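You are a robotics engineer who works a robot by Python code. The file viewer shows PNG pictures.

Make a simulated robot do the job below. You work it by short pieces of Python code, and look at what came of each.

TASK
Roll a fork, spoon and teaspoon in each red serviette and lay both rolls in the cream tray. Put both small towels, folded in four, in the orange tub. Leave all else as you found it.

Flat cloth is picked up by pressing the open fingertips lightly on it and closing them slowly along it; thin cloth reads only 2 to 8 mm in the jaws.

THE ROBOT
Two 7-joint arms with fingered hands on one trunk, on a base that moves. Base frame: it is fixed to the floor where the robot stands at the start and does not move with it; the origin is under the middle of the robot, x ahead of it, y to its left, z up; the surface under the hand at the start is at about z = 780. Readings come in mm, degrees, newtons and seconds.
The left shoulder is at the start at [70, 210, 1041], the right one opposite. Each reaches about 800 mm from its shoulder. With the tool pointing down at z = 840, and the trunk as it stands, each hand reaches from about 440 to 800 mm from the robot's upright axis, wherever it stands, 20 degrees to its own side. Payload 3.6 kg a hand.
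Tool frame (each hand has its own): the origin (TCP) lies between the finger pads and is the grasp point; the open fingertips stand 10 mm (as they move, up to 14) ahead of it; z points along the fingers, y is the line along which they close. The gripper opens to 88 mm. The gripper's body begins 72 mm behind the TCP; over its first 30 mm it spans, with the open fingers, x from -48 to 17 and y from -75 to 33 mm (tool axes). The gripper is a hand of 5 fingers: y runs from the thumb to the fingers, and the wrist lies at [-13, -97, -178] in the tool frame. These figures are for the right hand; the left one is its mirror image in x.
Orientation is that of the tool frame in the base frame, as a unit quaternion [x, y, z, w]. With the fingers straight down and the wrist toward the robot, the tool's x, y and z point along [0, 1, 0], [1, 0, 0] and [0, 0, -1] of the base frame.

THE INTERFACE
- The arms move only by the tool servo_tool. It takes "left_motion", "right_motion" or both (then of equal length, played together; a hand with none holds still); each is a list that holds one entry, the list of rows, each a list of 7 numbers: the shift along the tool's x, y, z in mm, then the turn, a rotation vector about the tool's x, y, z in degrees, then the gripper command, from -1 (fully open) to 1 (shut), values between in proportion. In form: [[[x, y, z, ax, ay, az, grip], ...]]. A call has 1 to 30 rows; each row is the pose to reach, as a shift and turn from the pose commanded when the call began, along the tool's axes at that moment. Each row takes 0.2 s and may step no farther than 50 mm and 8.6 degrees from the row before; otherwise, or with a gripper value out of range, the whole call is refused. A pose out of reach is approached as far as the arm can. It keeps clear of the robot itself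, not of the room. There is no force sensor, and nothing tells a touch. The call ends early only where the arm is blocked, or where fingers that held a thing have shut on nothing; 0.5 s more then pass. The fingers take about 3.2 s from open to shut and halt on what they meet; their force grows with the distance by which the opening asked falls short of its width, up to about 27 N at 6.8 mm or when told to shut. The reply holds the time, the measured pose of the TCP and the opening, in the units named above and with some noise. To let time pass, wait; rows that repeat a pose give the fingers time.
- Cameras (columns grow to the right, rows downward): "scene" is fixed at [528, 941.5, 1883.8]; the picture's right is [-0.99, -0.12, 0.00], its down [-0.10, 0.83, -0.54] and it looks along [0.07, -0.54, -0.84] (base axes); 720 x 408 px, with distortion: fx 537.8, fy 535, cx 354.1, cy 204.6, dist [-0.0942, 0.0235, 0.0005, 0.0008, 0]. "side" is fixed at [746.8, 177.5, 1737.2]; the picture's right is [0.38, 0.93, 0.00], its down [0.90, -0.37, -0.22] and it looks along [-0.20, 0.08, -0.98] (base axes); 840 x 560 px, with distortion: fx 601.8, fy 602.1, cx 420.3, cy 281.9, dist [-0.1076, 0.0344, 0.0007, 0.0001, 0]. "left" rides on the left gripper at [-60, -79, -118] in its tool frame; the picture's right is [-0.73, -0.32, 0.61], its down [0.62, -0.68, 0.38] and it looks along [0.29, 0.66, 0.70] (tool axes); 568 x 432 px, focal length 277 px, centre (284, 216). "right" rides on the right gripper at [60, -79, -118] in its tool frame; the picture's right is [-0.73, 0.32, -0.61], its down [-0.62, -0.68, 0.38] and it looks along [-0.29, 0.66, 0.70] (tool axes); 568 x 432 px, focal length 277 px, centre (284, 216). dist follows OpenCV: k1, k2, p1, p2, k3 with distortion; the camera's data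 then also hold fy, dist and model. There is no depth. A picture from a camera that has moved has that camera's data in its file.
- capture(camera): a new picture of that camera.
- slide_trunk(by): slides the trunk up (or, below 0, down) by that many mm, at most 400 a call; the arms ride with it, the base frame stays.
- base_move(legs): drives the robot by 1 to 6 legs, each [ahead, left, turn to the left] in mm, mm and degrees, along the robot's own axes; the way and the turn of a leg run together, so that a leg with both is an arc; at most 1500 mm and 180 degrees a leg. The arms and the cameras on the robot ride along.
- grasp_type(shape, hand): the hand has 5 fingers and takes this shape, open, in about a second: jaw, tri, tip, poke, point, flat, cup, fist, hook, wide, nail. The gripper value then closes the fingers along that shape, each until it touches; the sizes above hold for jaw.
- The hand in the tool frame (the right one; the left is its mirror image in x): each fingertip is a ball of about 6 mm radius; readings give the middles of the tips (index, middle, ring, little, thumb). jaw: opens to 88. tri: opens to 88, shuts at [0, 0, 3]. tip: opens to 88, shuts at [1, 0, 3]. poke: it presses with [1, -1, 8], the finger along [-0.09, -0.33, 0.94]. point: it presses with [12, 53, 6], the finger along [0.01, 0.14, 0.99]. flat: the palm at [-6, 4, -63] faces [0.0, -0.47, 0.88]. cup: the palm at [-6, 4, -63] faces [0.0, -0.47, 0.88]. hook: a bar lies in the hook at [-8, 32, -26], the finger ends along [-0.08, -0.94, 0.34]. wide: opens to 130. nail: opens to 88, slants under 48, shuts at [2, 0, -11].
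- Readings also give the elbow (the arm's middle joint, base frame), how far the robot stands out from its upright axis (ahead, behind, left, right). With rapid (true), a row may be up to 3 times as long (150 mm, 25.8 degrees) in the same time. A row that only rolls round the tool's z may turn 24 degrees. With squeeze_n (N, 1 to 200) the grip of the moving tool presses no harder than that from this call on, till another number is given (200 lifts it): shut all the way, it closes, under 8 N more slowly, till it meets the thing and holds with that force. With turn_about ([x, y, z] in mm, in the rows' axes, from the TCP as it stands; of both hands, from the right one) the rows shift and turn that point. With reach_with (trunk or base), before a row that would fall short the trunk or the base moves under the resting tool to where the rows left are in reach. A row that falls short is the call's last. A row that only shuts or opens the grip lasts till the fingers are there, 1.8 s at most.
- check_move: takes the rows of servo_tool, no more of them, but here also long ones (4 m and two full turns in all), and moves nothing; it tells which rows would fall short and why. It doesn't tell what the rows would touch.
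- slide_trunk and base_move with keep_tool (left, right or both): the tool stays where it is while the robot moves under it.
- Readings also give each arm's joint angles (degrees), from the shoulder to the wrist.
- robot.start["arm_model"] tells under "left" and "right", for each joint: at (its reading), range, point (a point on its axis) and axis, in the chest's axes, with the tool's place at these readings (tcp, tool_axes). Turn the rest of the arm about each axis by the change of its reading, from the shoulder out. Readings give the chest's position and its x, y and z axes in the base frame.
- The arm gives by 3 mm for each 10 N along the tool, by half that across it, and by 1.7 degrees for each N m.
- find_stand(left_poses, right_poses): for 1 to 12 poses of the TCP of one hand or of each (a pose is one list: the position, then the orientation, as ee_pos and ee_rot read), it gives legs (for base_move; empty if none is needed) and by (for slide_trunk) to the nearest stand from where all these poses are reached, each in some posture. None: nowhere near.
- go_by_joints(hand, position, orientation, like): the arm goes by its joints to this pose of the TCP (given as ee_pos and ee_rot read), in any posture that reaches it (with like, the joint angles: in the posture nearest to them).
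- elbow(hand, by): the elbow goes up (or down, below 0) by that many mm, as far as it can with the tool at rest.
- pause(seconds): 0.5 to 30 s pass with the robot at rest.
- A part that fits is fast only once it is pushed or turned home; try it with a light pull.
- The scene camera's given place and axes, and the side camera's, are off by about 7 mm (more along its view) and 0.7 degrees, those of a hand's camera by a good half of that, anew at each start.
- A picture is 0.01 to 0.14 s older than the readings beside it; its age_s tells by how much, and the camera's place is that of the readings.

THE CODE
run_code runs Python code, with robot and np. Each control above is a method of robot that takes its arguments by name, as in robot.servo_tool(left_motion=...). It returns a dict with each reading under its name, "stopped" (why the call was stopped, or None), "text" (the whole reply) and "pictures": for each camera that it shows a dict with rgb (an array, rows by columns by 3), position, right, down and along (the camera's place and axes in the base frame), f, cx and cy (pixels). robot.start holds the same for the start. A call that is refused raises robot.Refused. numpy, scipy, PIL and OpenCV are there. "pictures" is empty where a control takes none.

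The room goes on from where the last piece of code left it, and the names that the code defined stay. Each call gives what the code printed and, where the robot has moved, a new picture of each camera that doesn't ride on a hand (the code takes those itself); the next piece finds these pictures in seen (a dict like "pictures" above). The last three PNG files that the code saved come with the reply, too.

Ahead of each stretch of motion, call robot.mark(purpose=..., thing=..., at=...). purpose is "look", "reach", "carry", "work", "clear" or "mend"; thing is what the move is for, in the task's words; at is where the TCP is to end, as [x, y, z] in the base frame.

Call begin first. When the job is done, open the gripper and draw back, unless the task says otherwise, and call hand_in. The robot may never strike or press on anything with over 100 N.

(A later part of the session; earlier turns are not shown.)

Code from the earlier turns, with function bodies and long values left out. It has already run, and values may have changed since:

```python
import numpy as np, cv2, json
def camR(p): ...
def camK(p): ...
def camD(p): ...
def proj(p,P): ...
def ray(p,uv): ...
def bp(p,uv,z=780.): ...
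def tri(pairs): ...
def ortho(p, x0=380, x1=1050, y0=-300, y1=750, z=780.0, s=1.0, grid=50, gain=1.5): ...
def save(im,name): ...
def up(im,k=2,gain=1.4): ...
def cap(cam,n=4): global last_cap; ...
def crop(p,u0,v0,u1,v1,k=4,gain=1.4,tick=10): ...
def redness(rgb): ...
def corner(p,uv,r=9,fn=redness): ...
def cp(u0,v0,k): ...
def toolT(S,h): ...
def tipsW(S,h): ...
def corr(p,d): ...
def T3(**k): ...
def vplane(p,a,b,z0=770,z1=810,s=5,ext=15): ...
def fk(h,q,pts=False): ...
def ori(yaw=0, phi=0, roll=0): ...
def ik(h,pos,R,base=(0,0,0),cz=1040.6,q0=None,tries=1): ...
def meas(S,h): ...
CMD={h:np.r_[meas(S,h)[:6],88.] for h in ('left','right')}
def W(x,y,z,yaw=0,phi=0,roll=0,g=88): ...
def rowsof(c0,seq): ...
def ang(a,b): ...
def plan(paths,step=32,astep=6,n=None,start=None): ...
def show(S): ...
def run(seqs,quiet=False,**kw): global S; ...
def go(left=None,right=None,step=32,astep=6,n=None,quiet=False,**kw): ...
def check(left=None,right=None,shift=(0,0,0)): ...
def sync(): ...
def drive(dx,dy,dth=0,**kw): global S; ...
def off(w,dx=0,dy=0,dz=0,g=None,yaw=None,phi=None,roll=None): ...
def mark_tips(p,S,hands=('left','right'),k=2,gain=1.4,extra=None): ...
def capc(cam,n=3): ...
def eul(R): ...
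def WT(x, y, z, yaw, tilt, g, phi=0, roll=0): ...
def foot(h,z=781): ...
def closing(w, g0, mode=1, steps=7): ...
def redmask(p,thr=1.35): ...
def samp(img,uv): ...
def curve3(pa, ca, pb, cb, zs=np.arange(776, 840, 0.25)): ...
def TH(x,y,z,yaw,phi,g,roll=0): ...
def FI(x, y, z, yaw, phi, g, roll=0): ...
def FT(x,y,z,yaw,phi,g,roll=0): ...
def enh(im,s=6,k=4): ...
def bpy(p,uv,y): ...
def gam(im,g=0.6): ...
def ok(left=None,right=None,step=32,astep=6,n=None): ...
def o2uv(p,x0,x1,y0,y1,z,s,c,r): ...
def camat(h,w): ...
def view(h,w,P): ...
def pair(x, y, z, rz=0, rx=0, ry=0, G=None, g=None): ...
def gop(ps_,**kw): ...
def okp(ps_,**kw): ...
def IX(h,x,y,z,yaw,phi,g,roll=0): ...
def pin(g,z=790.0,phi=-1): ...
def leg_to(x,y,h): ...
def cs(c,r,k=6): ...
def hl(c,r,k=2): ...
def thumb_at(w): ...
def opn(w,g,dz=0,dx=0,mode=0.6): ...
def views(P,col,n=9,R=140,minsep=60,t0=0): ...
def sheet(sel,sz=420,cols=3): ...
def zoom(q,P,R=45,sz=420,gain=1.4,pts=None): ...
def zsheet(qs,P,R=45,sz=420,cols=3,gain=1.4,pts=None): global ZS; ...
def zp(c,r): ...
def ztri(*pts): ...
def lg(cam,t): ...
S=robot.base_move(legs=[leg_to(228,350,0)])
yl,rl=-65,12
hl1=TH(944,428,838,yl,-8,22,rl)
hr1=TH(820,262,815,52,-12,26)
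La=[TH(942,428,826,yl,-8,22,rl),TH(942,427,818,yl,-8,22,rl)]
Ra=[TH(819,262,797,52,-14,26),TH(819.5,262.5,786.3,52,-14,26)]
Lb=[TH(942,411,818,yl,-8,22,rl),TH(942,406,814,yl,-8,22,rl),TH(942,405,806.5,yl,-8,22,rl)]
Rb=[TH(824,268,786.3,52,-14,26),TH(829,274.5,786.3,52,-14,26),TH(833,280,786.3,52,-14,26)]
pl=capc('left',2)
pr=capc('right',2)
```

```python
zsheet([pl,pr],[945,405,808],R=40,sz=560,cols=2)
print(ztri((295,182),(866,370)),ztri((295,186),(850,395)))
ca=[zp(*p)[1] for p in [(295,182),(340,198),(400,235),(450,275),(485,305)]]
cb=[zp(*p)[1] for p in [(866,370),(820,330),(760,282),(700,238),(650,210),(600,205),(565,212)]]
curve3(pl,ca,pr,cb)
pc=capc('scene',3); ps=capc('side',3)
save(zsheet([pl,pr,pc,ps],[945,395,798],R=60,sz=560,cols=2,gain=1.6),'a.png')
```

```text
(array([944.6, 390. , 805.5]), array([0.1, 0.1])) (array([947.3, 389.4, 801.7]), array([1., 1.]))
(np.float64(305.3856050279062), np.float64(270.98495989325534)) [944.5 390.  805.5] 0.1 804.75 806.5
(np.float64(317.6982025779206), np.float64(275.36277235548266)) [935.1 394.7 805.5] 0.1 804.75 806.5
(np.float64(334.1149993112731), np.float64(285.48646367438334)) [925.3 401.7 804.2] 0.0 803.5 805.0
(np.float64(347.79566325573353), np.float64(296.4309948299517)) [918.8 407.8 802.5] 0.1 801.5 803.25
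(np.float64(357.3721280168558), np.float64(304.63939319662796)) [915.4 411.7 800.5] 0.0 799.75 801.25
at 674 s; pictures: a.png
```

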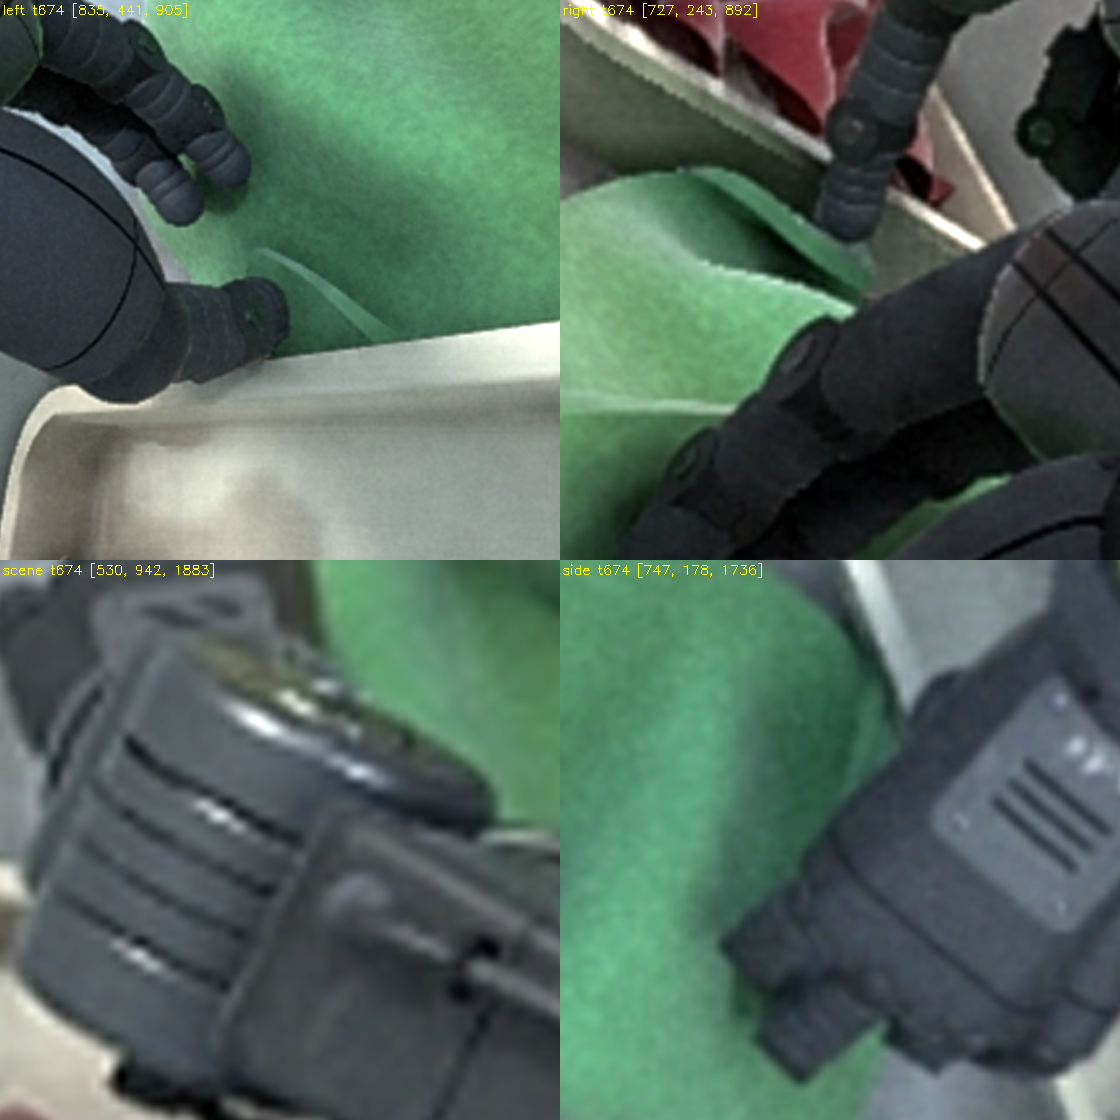

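```python
seq=[TH(833,280,786.8,52,ph,g) for ph,g in [(-14,22),(-14,18),(-14,14),(-15,10),(-16,6),(-17,2),(-17,0)]]
Ls=[TH(942,405+min(k,2)*0.5,806.5+d,yl,-8,22,rl) for k,d in enumerate([3,7,12,18,24,28,30,30,30,30,30,30,30])]
run({'right':np.array(seq+[seq[-1]]*6),'left':np.array(Ls)},squeeze_n=12)
print(tipsW(S,'right').round(1)[[0,1,4]])
pl=capc('left',2); pr=capc('right',2)
save(zsheet([pl,pr],[945,405,808],R=50,sz=560,cols=2),'a.png'); save(zsheet([pl,pr],[838,285,792],R=40,sz=560,cols=2),'b.png')
```

```text
left: [948.6, 391.1, 841.2, -64.9, -8.2, 12.0, 22.4] err [0.4, 0.7, -0.1, 0.1, -0.2, -0.0] j [86, 12, -88, 39, 112, -47, -54]
 right: [836.5, 284.6, 791.3, 51.9, -16.8, 0.2, 7.0] err [0.2, 0.4, 0.3, -0.1, 0.2, 0.2] j [84, 39, -99, 88, 91, -23, -6]
 t 676.9 base [229.1, 355.0, -0.1] chest z 1036.8 stopped: None
[[837.5 296.4 791.3]
 [847.1 285.5 791.6]
 [834.3 283.9 791.2]]
at 678 s; pictures: scene, side, a.png, b.png
```

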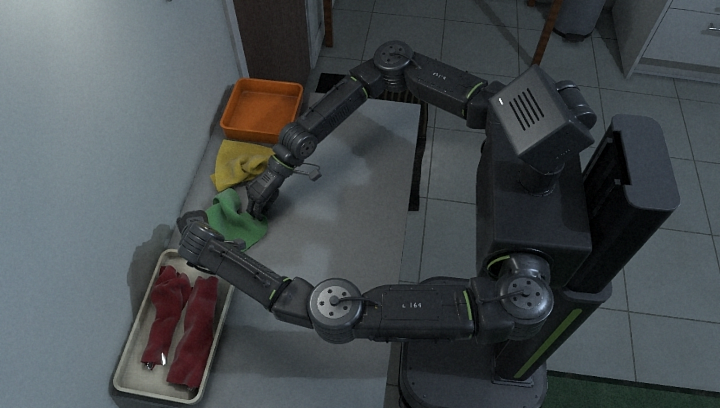

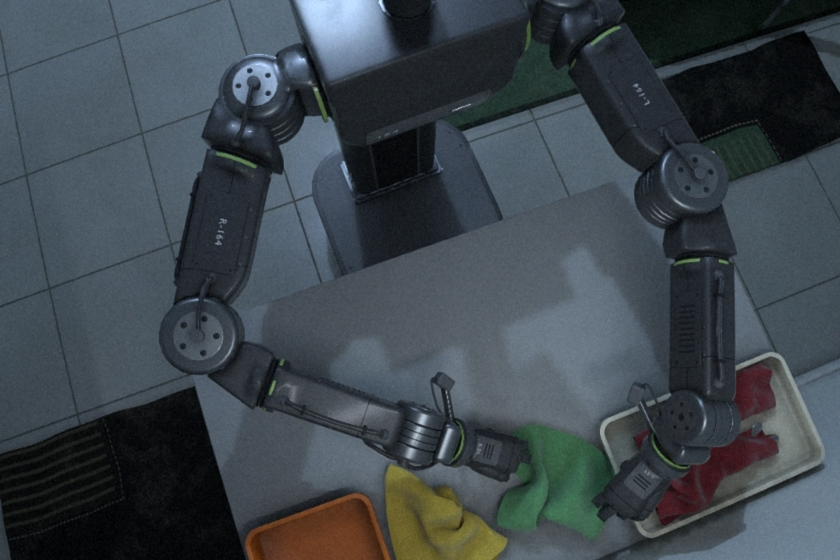

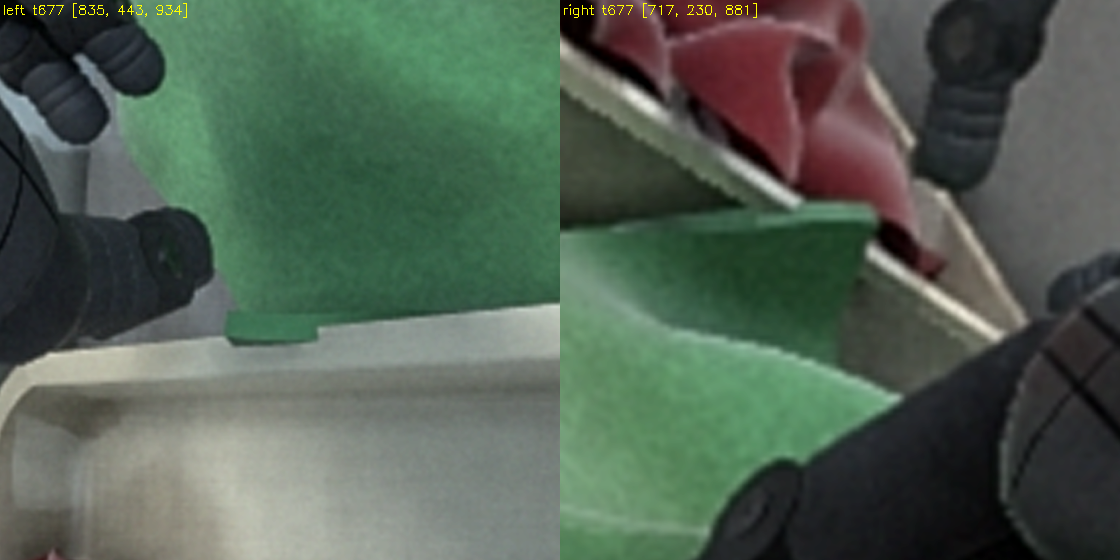

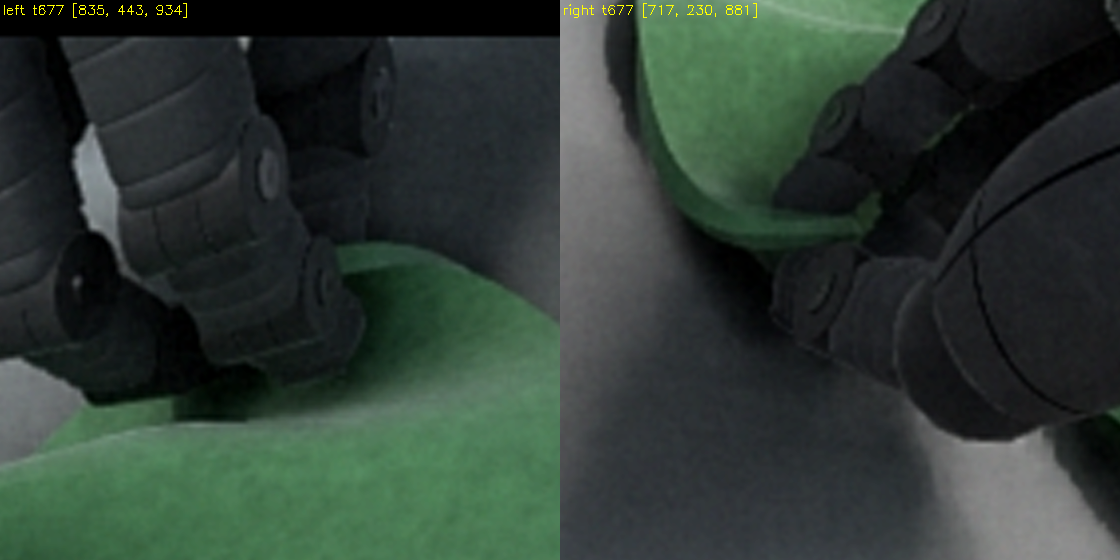

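```python
robot.mark(purpose='carry',thing='green towel to the free middle of the table',at=[715,215,860])
ar=CMD['right'].copy()
Rr=[off(ar,dz=12,dx=-3,dy=-2),off(ar,dz=45,dx=-30,dy=-18),W(760,238,858,52,-20,0,0),W(712,218,862,52,-22,0,0)]
wl=CMD['left'].copy()
L=[off(wl,dz=6),off(wl,dz=14,dx=-12),W(915,400,865,-65,-6,8,24),W(880,405,868,-65,-5,4,26)]
try: go(left=L,right=Rr,step=14,squeeze_n=12)
except Exception as e: print('EX',e)
pl=capc('left',2); pr=capc('right',2); ps=capc('side',3)
save(ortho(ps,660,1030,100,480,785,2.6,50,1.4),'a.png');save(up(pl['rgb'],2,1.4),'b.png'); save(up(pr['rgb'],2,1.4),'c.png')
```

```text
left: [880.3, 405.4, 867.8, -64.7, -5.3, 4.1, 25.8] err [0.3, 0.4, -0.2, 0.3, -0.3, 0.1] j [90, 26, -91, 65, 109, -50, -34]
 right: [711.9, 218.8, 861.8, 52.2, -22.0, -0.1, 6.8] err [-0.1, 0.8, -0.2, 0.2, 0.0, -0.1] j [88, 68, -98, 123, 77, -24, 8]
 t 681.0 base [229.1, 355.0, -0.1] chest z 1041.2 stopped: None
at 681 s; pictures: scene, side, a.png, b.png, c.png
```

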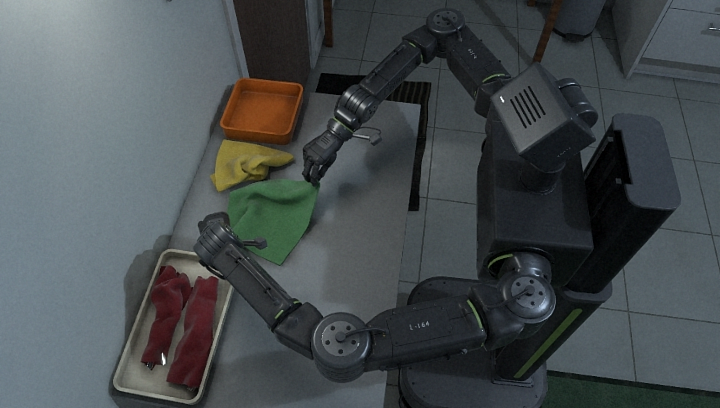

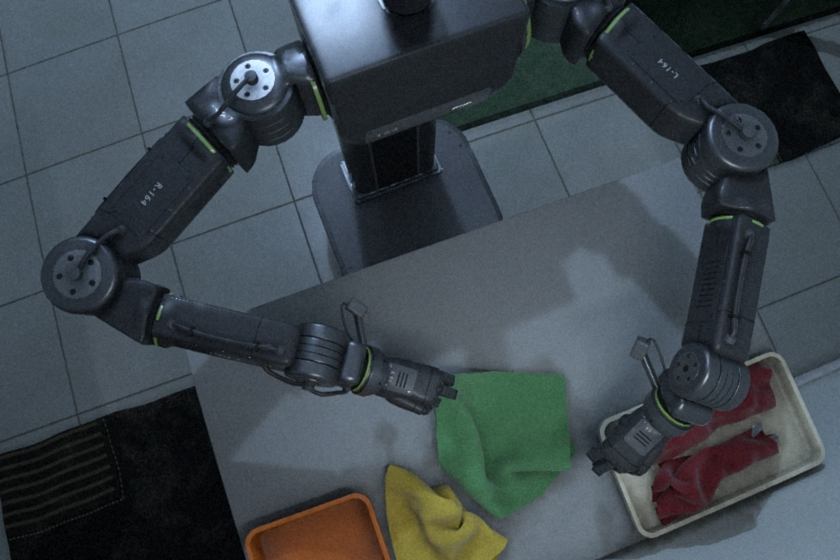

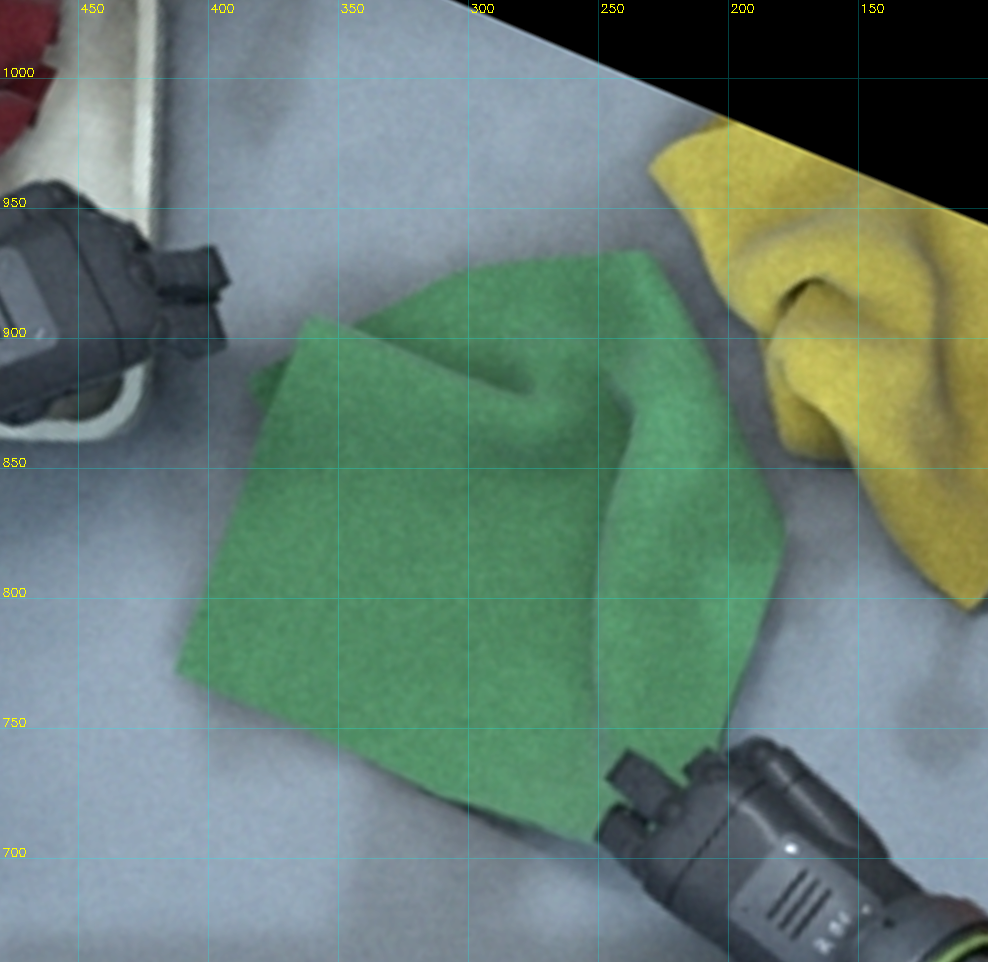

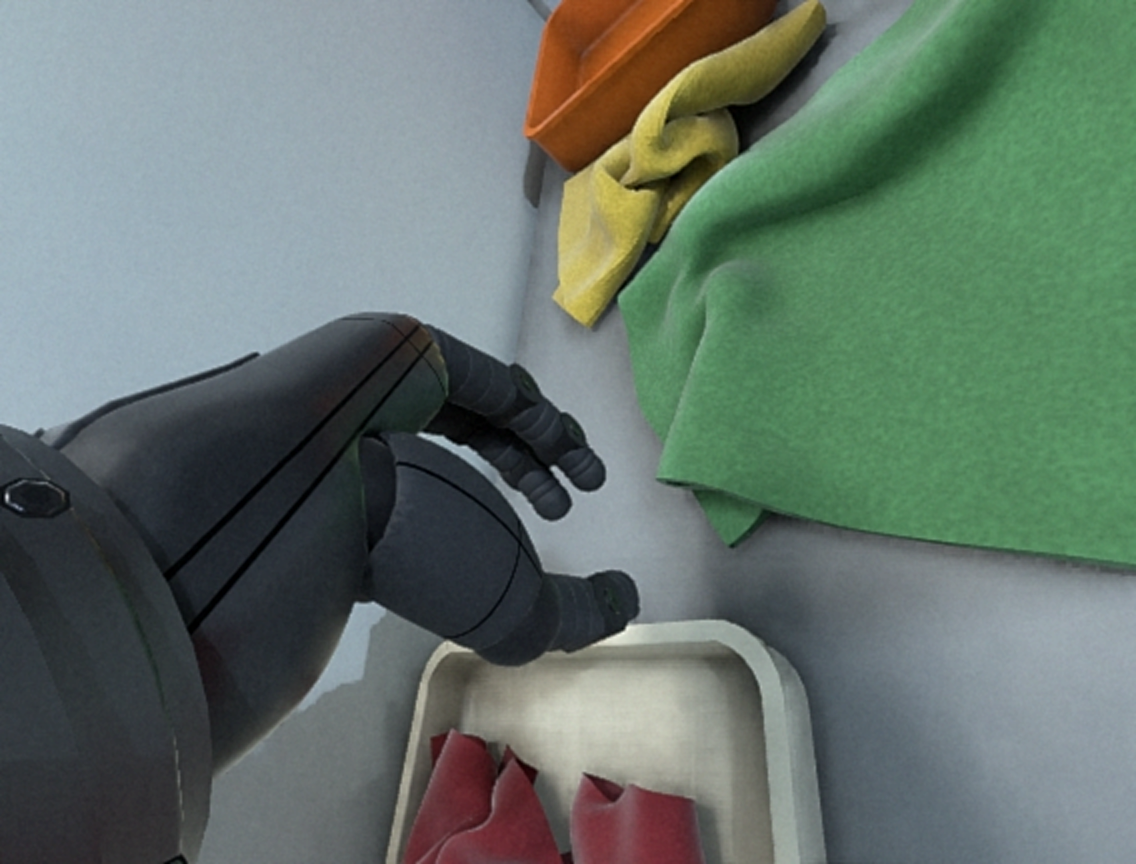

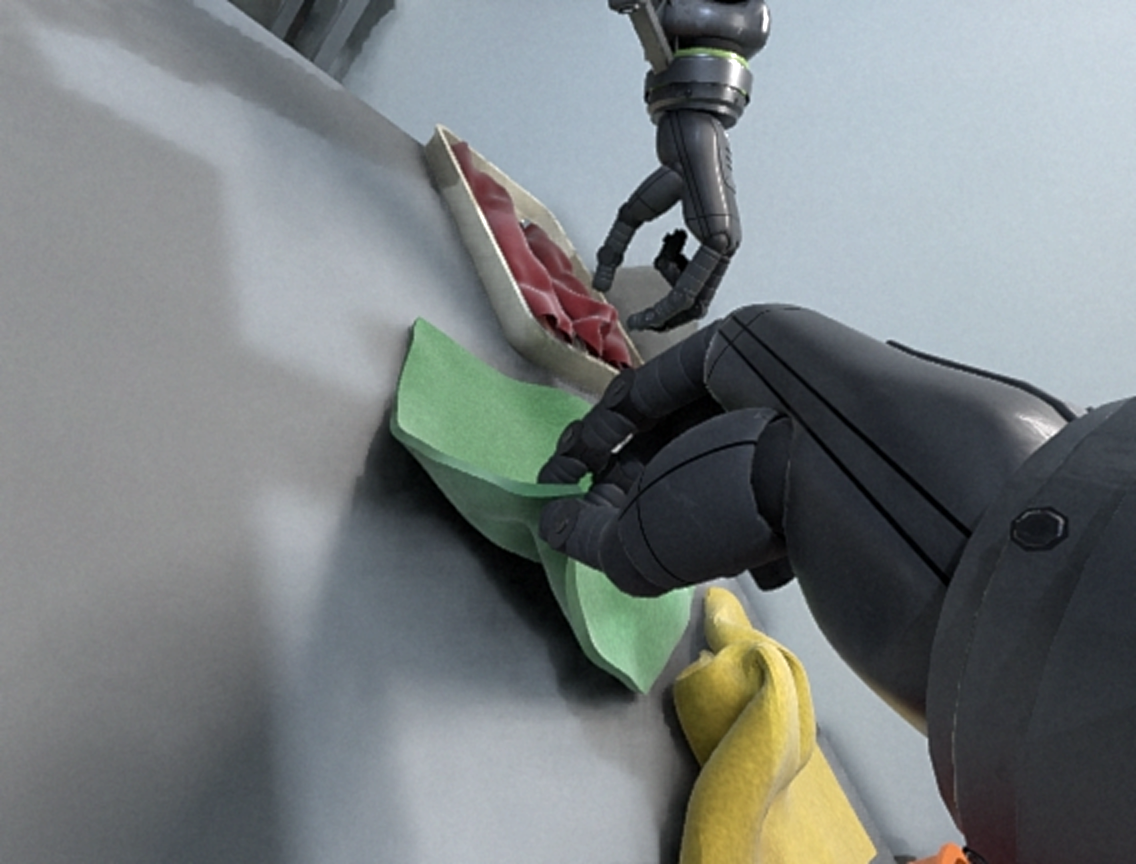

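```python
pc=capc('scene',3)
print(tri([(pr,hl(417,318)),(ps,o2uv(ps,660,1030,100,480,785,2.6,176,668))]))
robot.mark(purpose='reach',thing='second corner of the green towel',at=[778,402,792])
h1=TH(767,424,812,-62,-12,26)
go(left=[W(810,415,850,-63,-9,1,26),h1],step=18)
pl=capc('left',2); pr=capc('right',2)
print(tipsW(S,'left').round(1)[[0,1,4]])
save(zsheet([pl,pr,ps,pc],[778,402,788],R=45,sz=520,cols=2),'a.png')
```

```text
(array([772.15070685, 413.16794476, 785.16046537]), [np.float64(1.313225424398723), np.float64(1.3132254243987422)])
 left: [776.3, 408.5, 818.0, -61.9, -12.1, 0.1, 25.8] err [0.7, 0.7, -0.5, 0.1, -0.1, 0.1] j [86, 44, -97, 99, 94, -32, -11]
 right: [711.9, 219.2, 862.0, 52.2, -21.8, -0.1, 6.8] err [-0.1, 1.2, 0.0, 0.2, 0.2, -0.1] j [88, 68, -98, 123, 77, -24, 8]
 t 683.8 base [229.1, 355.0, -0.1] chest z 1042.1 stopped: None
[[778.1 388.1 819.5]
 [791.6 396.2 818.9]
 [768.  424.9 812.1]]
at 684 s; pictures: scene, side, a.png
```

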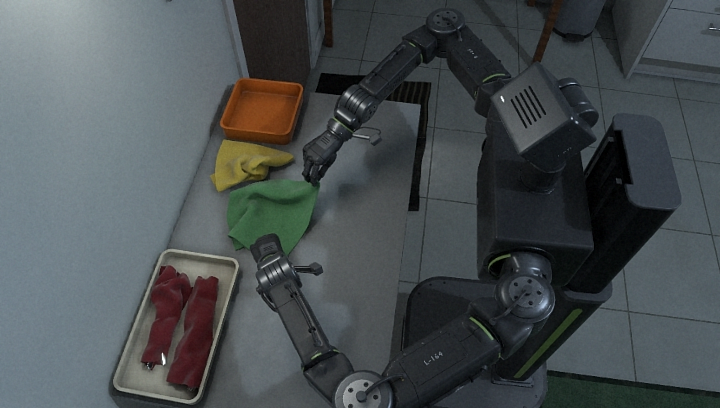

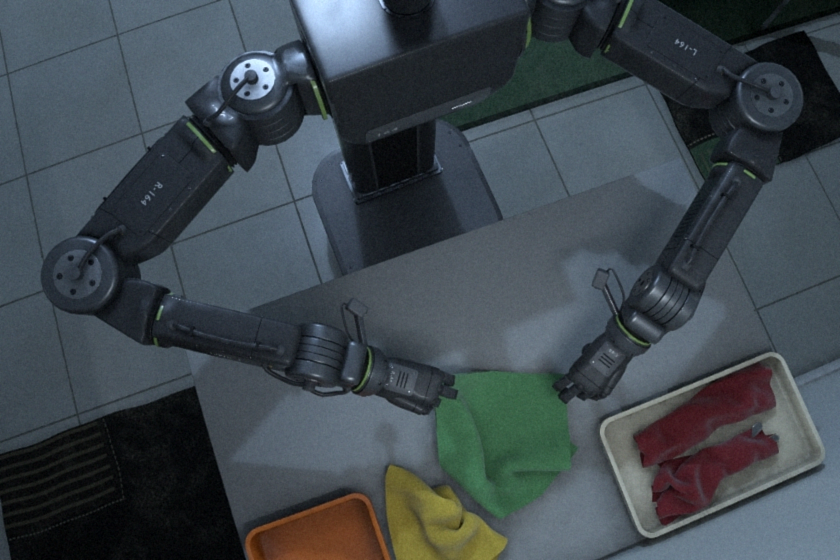

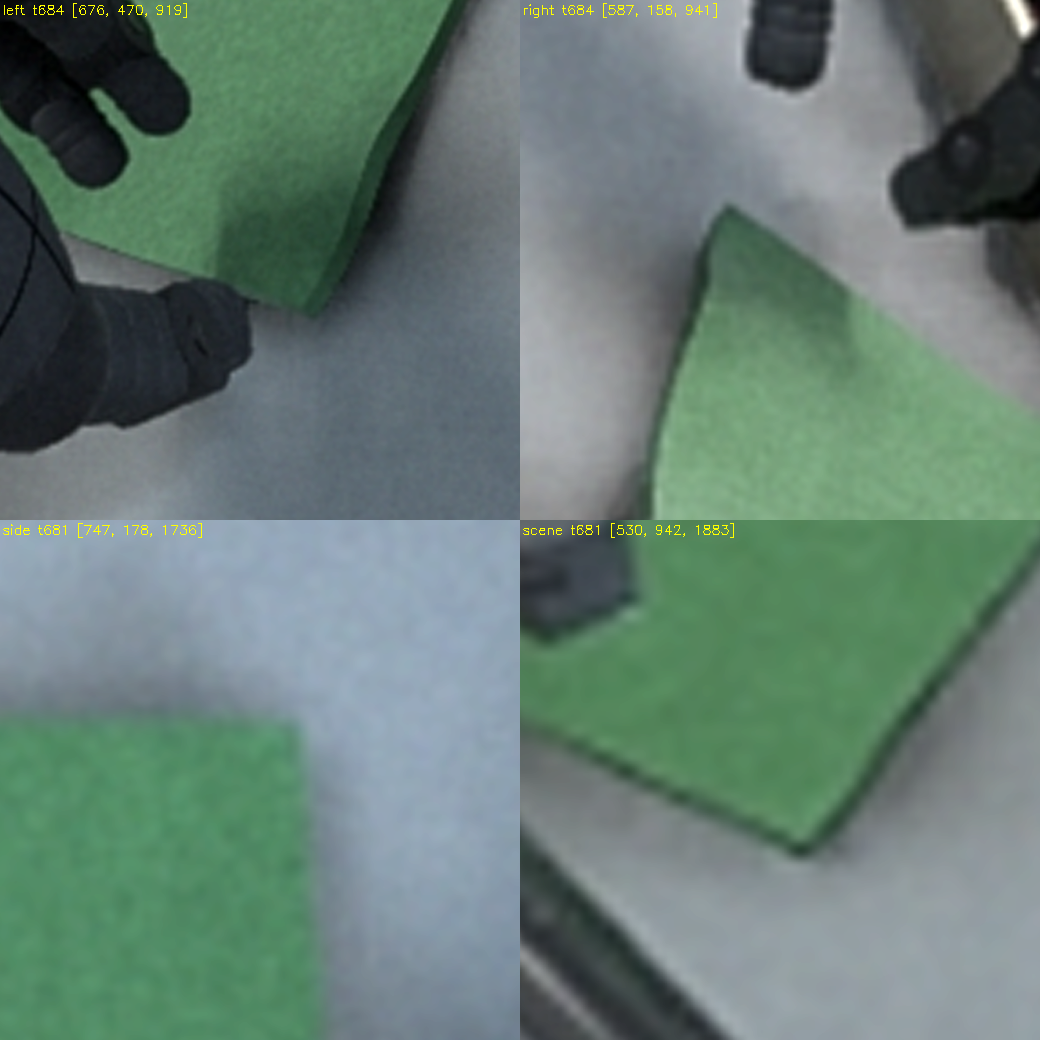

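```python
B=ztri((305,312),(729,205))[0]; print(B)
yw=-64; u=np.array([np.cos(np.radians(yw)),np.sin(np.radians(yw))]); t=B[:2]-7*u
go(left=[TH(*t,796,yw,-7,30),TH(*t,786.2,yw,-5,30)],step=7)
print(tipsW(S,'left').round(1)[[0,1,4]])
def dragclose(t,yw,g0,zt=786.2,dz=3.6,n=8,roll=0,adv=0):
    u=np.array([np.cos(np.radians(yw)),np.sin(np.radians(yw))])
    return [TH(*(t+u*adv*(k+1)/n),zt,yw,-np.degrees(np.arcsin(dz/(max(g,8)+12.3))),g,roll) for k,g in enumerate(np.linspace(g0,0,n+1)[1:])]
seq=dragclose(t,yw,30,adv=4)
run({'left':np.array(seq+[seq[-1]]*3+[off(seq[-1],dz=1.5)]*3)},squeeze_n=12)
print(tipsW(S,'left').round(1)[[0,1,4]])
pl=capc('left',2); pr=capc('right',2)
save(zsheet([pl,pr],[778,402,792],R=40,sz=560,cols=2),'a.png')
```

```text
[769.1 411.7 787.8]
 left: [776.0, 399.8, 791.5, -63.8, -4.8, -0.1, 30.1] err [0.8, 0.7, 1.0, 0.2, 0.2, -0.1] j [86, 38, -100, 94, 94, -37, -12]
 right: [711.7, 218.9, 862.0, 52.2, -22.0, -0.1, 6.8] err [-0.3, 0.9, 0.0, 0.2, 0.0, -0.1] j [88, 68, -98, 123, 77, -24, 8]
 t 685.3 base [229.1, 355.0, -0.1] chest z 1042.3 stopped: None
[[779.4 377.3 790.3]
 [791.5 384.1 789.7]
 [767.3 418.7 787.5]]
 left: [771.2, 410.0, 791.4, -63.8, -10.2, -0.3, 9.2] err [0.9, 0.8, 0.1, 0.2, 0.0, -0.3] j [84, 43, -98, 97, 95, -32, -16]
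 right: [711.9, 219.2, 862.0, 52.2, -21.8, -0.1, 6.8] err [-0.1, 1.2, 0.0, 0.2, 0.2, -0.1] j [88, 68, -98, 123, 77, -24, 8]
 t 688.3 base [229.1, 355.0, -0.1] chest z 1042.2 stopped: None
[[769.9 396.6 791. ]
 [781.7 404.3 791.5]
 [767.9 413.2 790.2]]
at 688 s; pictures: scene, side, a.png
```

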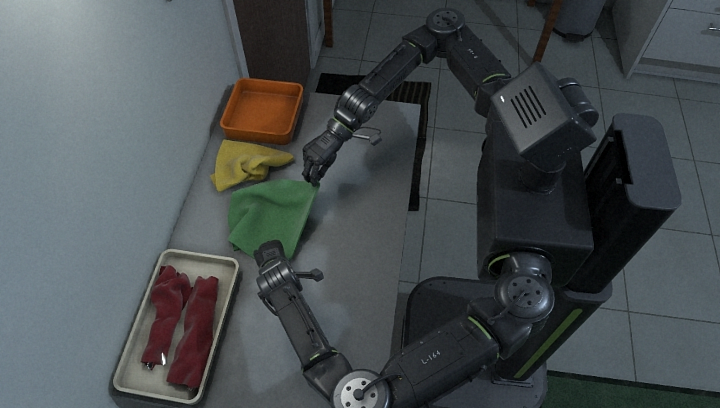

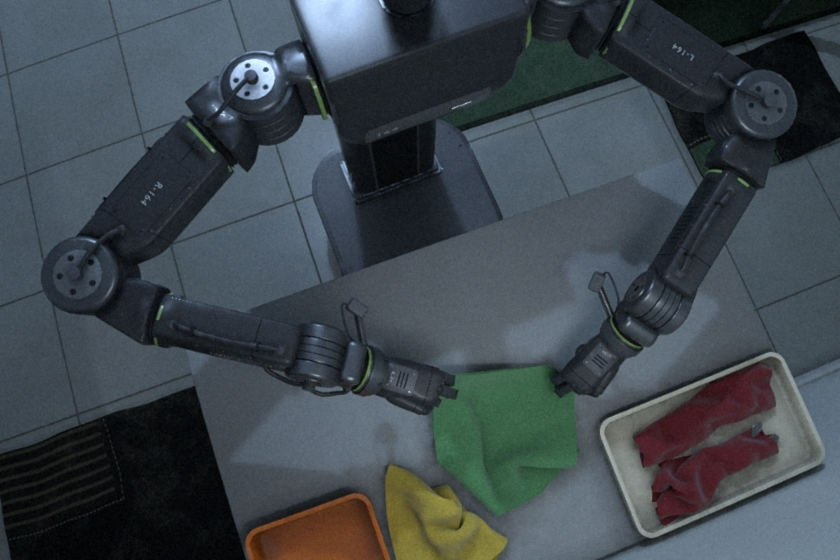

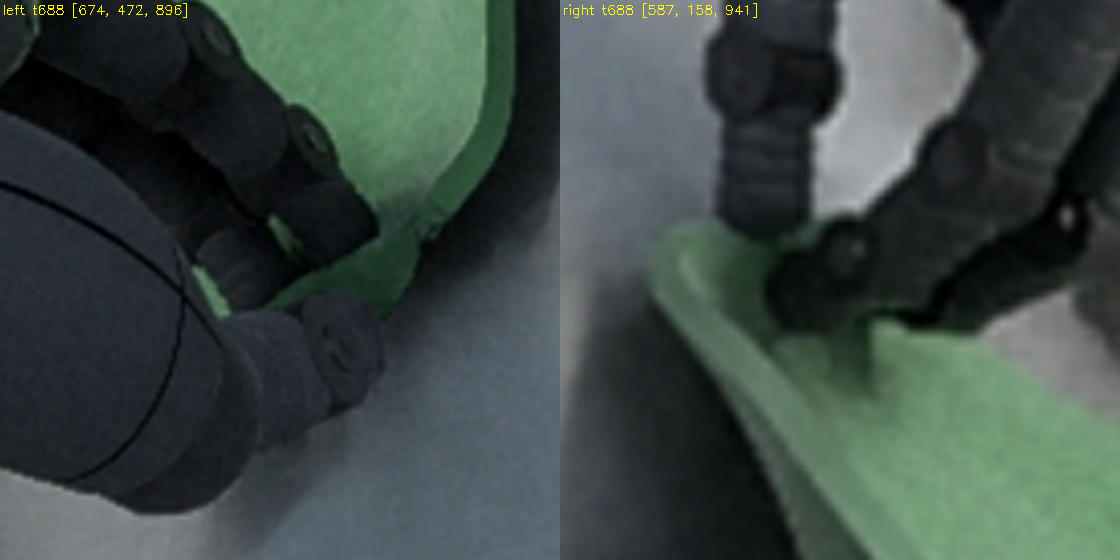

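```python
robot.mark(purpose='work',thing='green towel: hang it straight for the first fold',at=[655,437,1025])
al=CMD['left'].copy(); ar=CMD['right'].copy()
L=[off(al,dz=12,dy=-1),W(752,420,860,-58,-14,0,0),W(700,433,950,-54,-16,0,0),W(660,437,1025,-52,-16,0,0)]
Rr=[off(ar,dz=3,dy=2),W(712,222,885,52,-20,0,0),W(690,229,955,52,-18,0,0),W(660,232,1025,52,-16,0,0)]
try:
    if ok(left=L,right=Rr,step=18): go(left=L,right=Rr,step=18,squeeze_n=12)
except Exception as e: print('EX',e)
pl=capc('left',2); pr=capc('right',2); pc=capc('scene',2)
save(up(pl['rgb'],2,1.4),'b.png'); save(up(pr['rgb'],2,1.4),'c.png'); save(crop(pc,230,100,420,300,4,1.6),'a.png')
```

```text
left: [660.9, 437.5, 1024.8, -51.8, -16.1, 0.0, 8.8] err [0.9, 0.5, -0.2, 0.2, -0.1, 0.0] j [110, 61, -86, 129, 93, -51, 24]
 right: [659.7, 233.3, 1025.3, 51.9, -15.9, 0.1, 6.8] err [-0.3, 1.3, 0.3, -0.1, 0.1, 0.1] j [108, 66, -83, 128, 98, -52, 16]
 t 692.1 base [229.1, 355.0, -0.1] chest z 1041.9 stopped: None
at 693 s; pictures: scene, side, b.png, c.png, a.png
```

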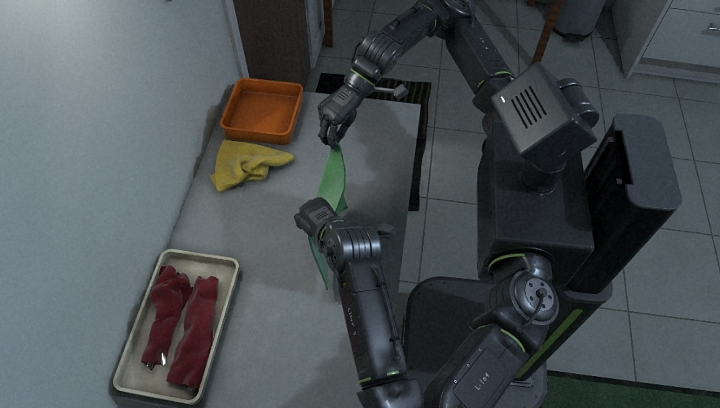

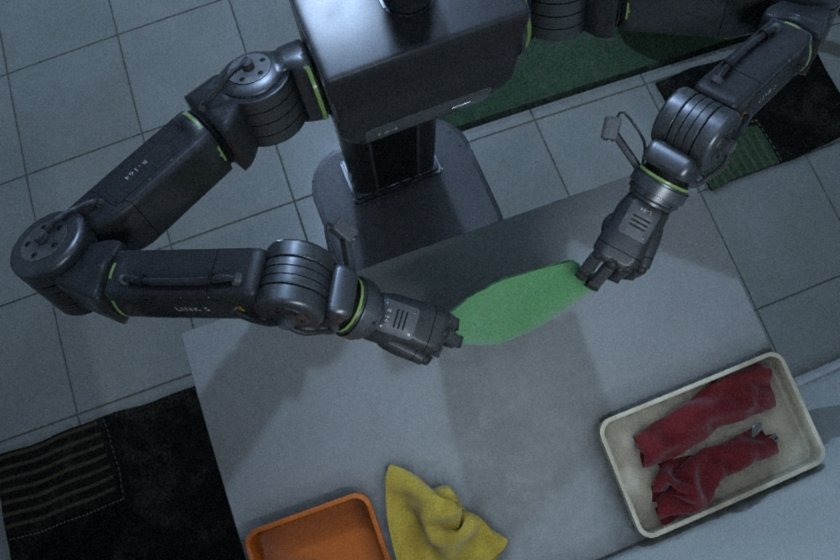

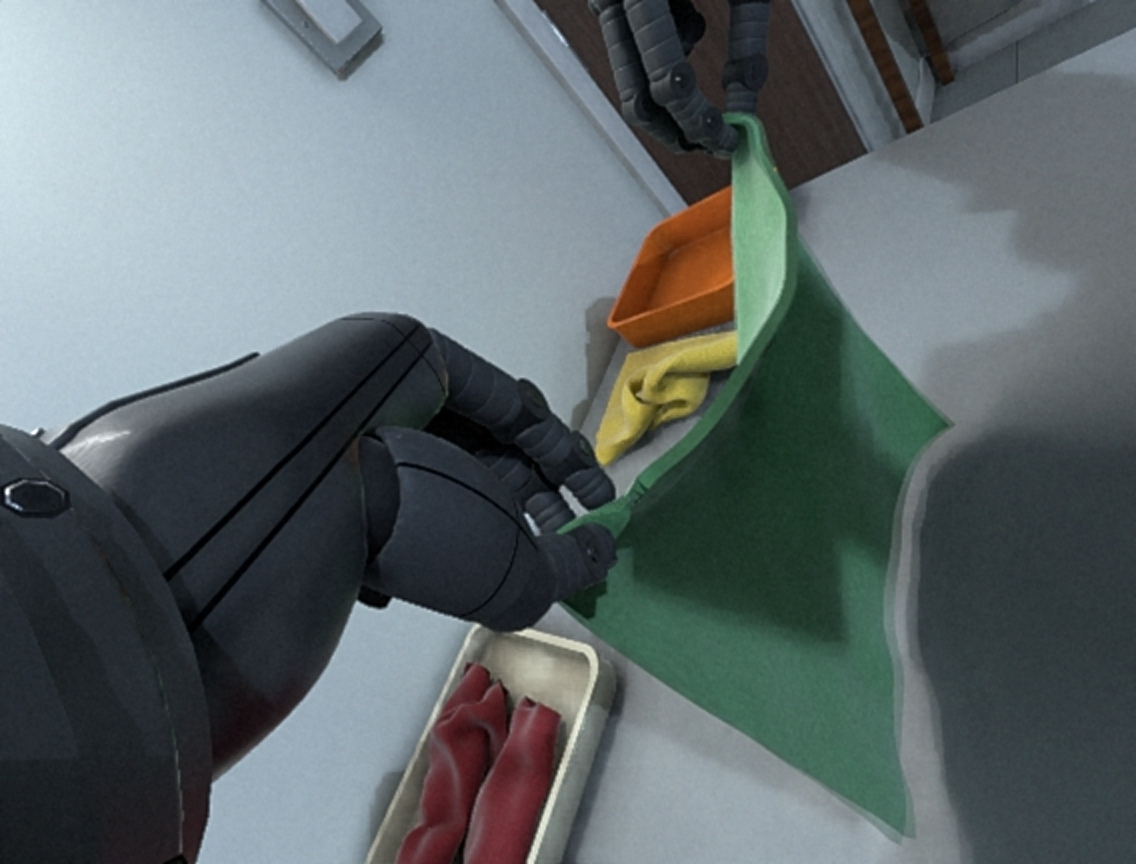

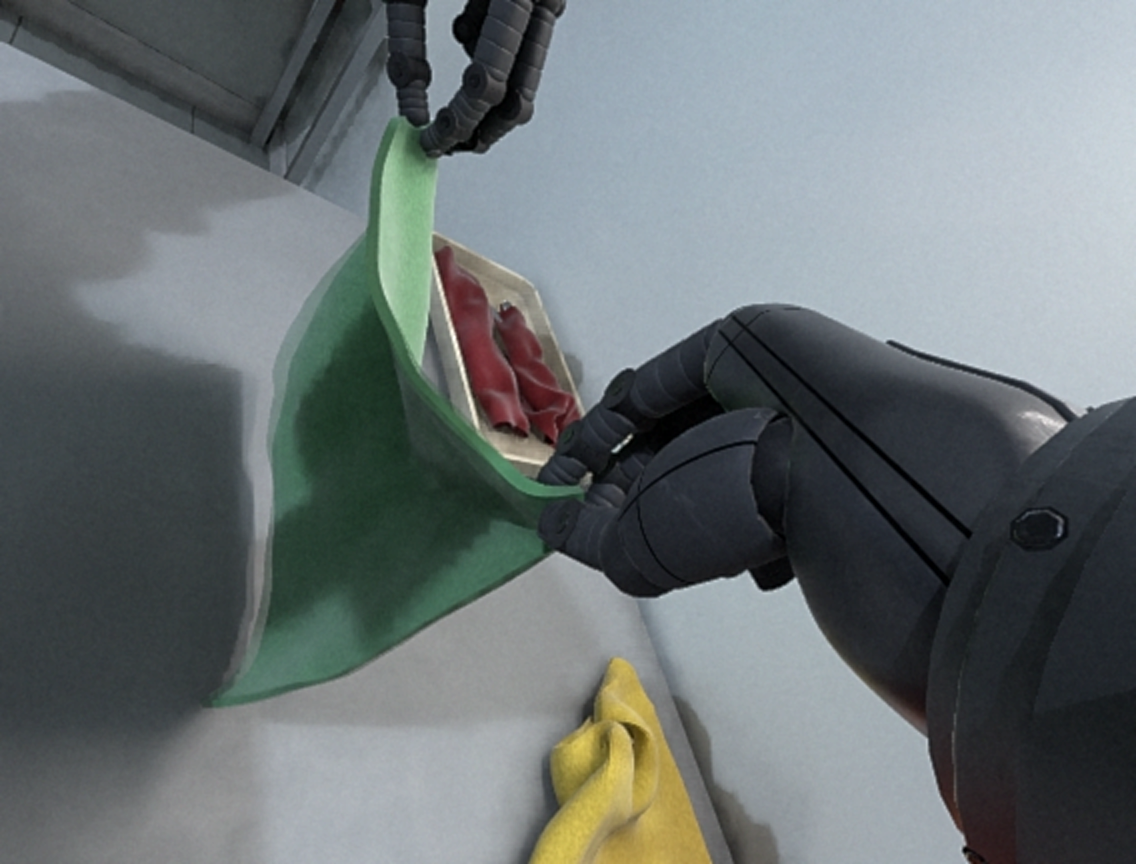

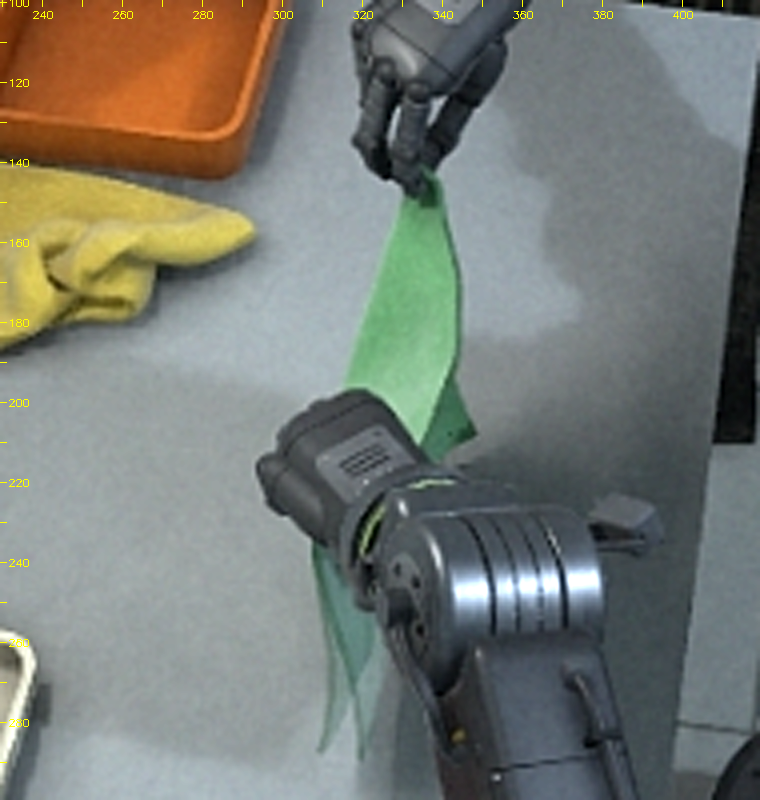

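```python
pl=capc('left',1); pr=capc('right',1); pc=capc('scene',1)
print(tri([(pl,hl(952,425)),(pr,hl(208,706))]))
save(up(pl['rgb'],2,1.4),'b.png'); save(crop(pc,230,100,420,320,4,1.6),'a.png'); save(up(pr['rgb'],2,1.4),'c.png')
```

```text
(array([638.54497793, 250.09324789, 805.43590213]), [np.float64(0.325422605334512), np.float64(0.3254226053345122)])
at 696 s; pictures: b.png, a.png, c.png
```

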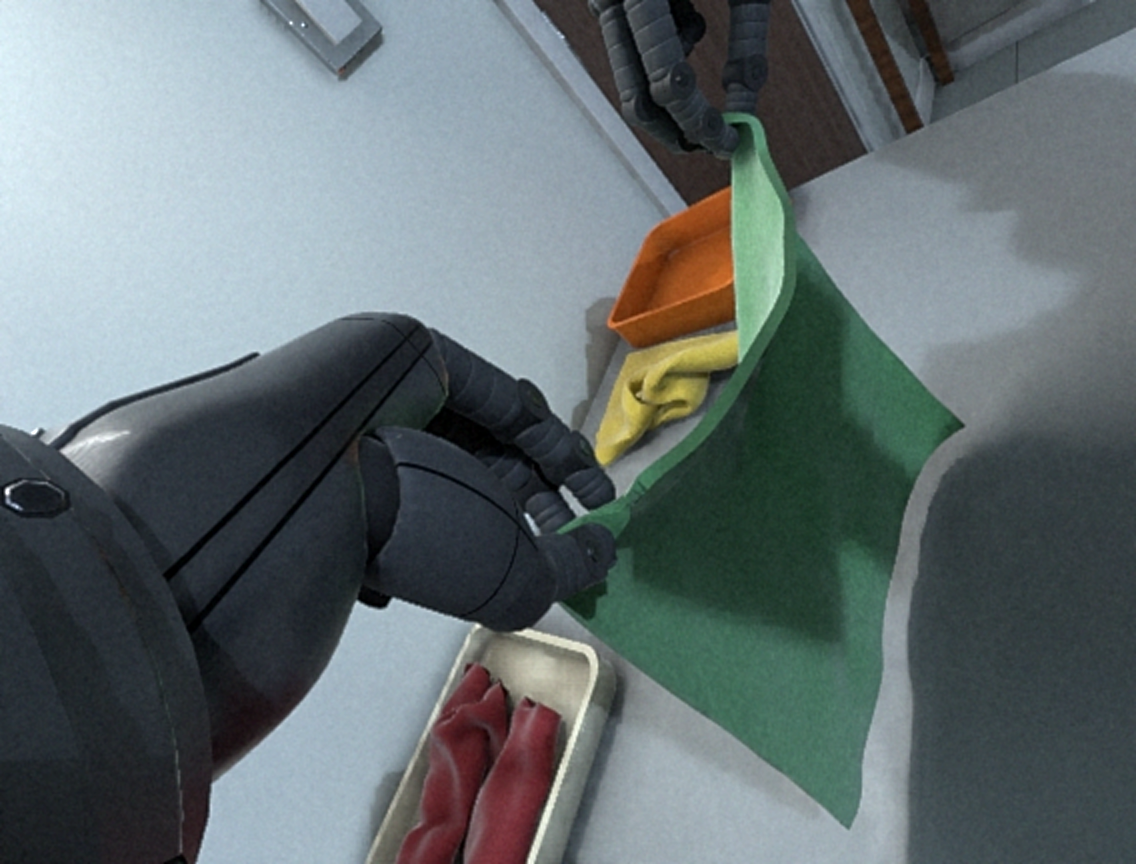

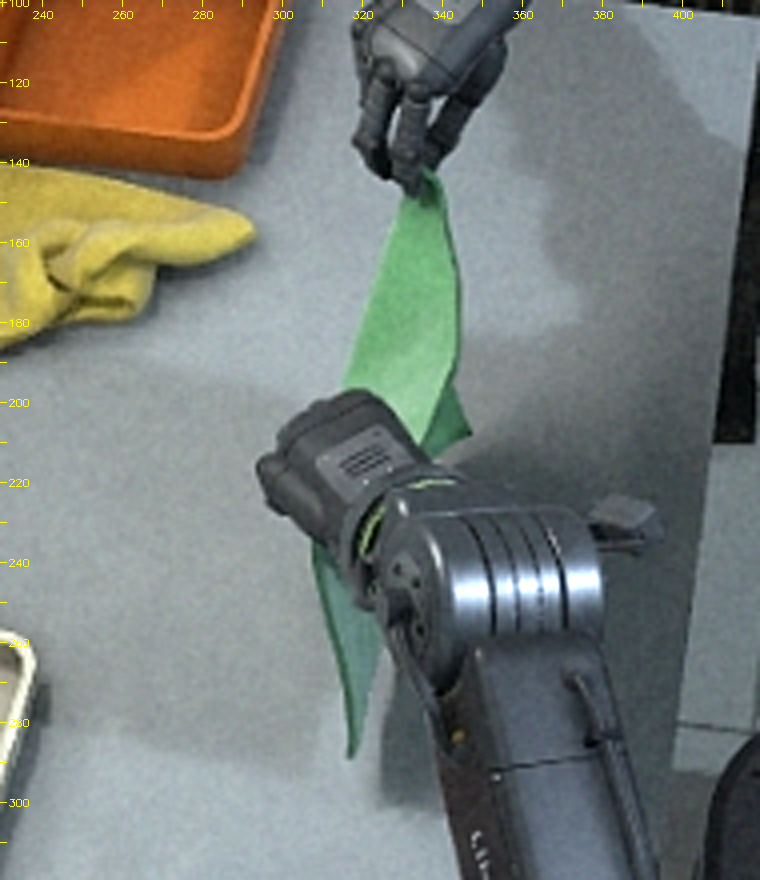

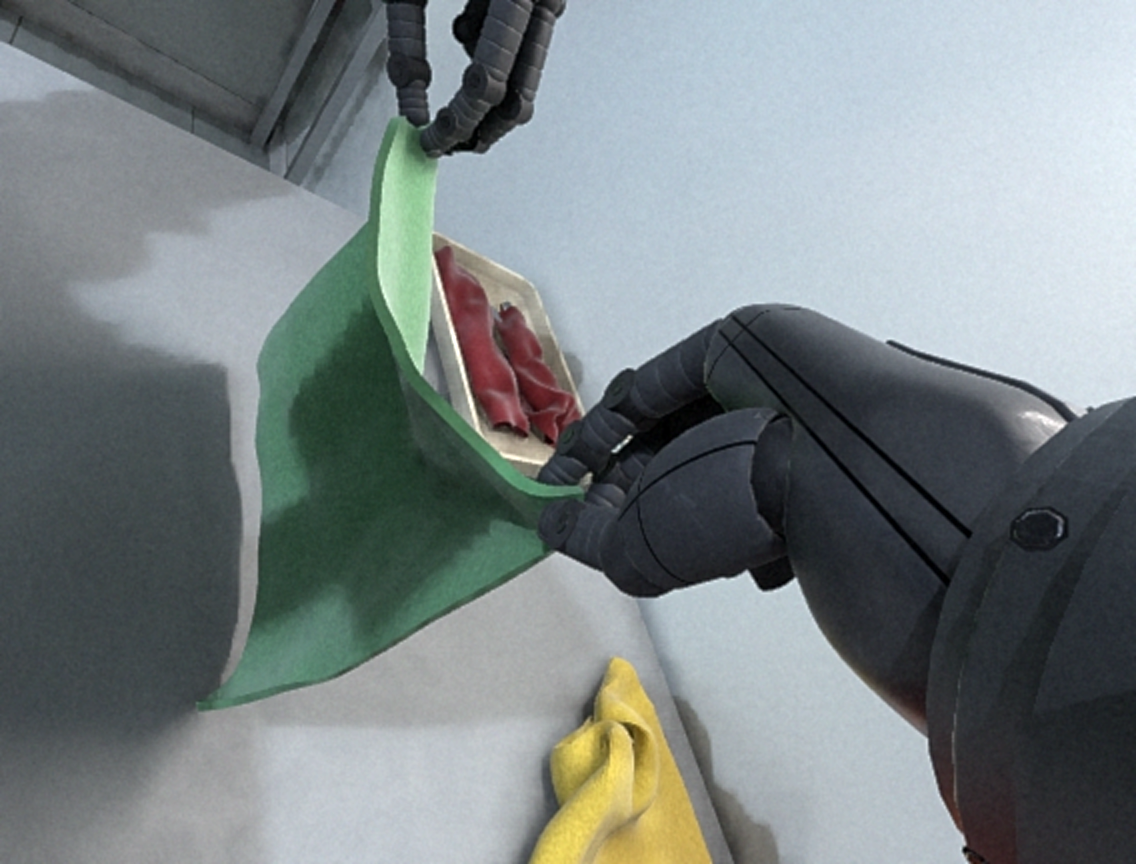

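```python
robot.mark(purpose='work',thing='green towel: first fold',at=[680,437,802])
def both(x,z,yaw=52,phi=-16,yl=437,yr=232,dxl=0): return W(x+dxl,yl,z,-yaw,phi,0,0),W(x,yr,z,yaw,phi,0,0)
pp=[both(666,1003),both(696,984),both(742,944),both(790,892)]
try: go(left=[p[0] for p in pp],right=[p[1] for p in pp],step=13,squeeze_n=12)
except Exception as e: print('EX',e)
pl=capc('left',1); pr=capc('right',1); ps=capc('side',2); pc=capc('scene',1)
save(ortho(ps,600,900,150,520,785,2.8,50,1.4),'a.png');save(up(pl['rgb'],2,1.4),'b.png'); save(up(pr['rgb'],2,1.4),'c.png')
```

```text
left: [790.9, 437.5, 891.9, -52.0, -16.0, -0.0, 8.8] err [0.9, 0.5, -0.1, -0.0, -0.0, -0.0] j [94, 50, -96, 104, 88, -34, 4]
 right: [789.8, 233.3, 891.6, 52.1, -15.8, 0.2, 6.8] err [-0.2, 1.3, -0.4, 0.1, 0.2, 0.2] j [92, 54, -93, 104, 94, -35, -4]
 t 700.2 base [229.1, 355.0, -0.1] chest z 1041.0 stopped: None
at 701 s; pictures: scene, side, a.png, b.png, c.png
```

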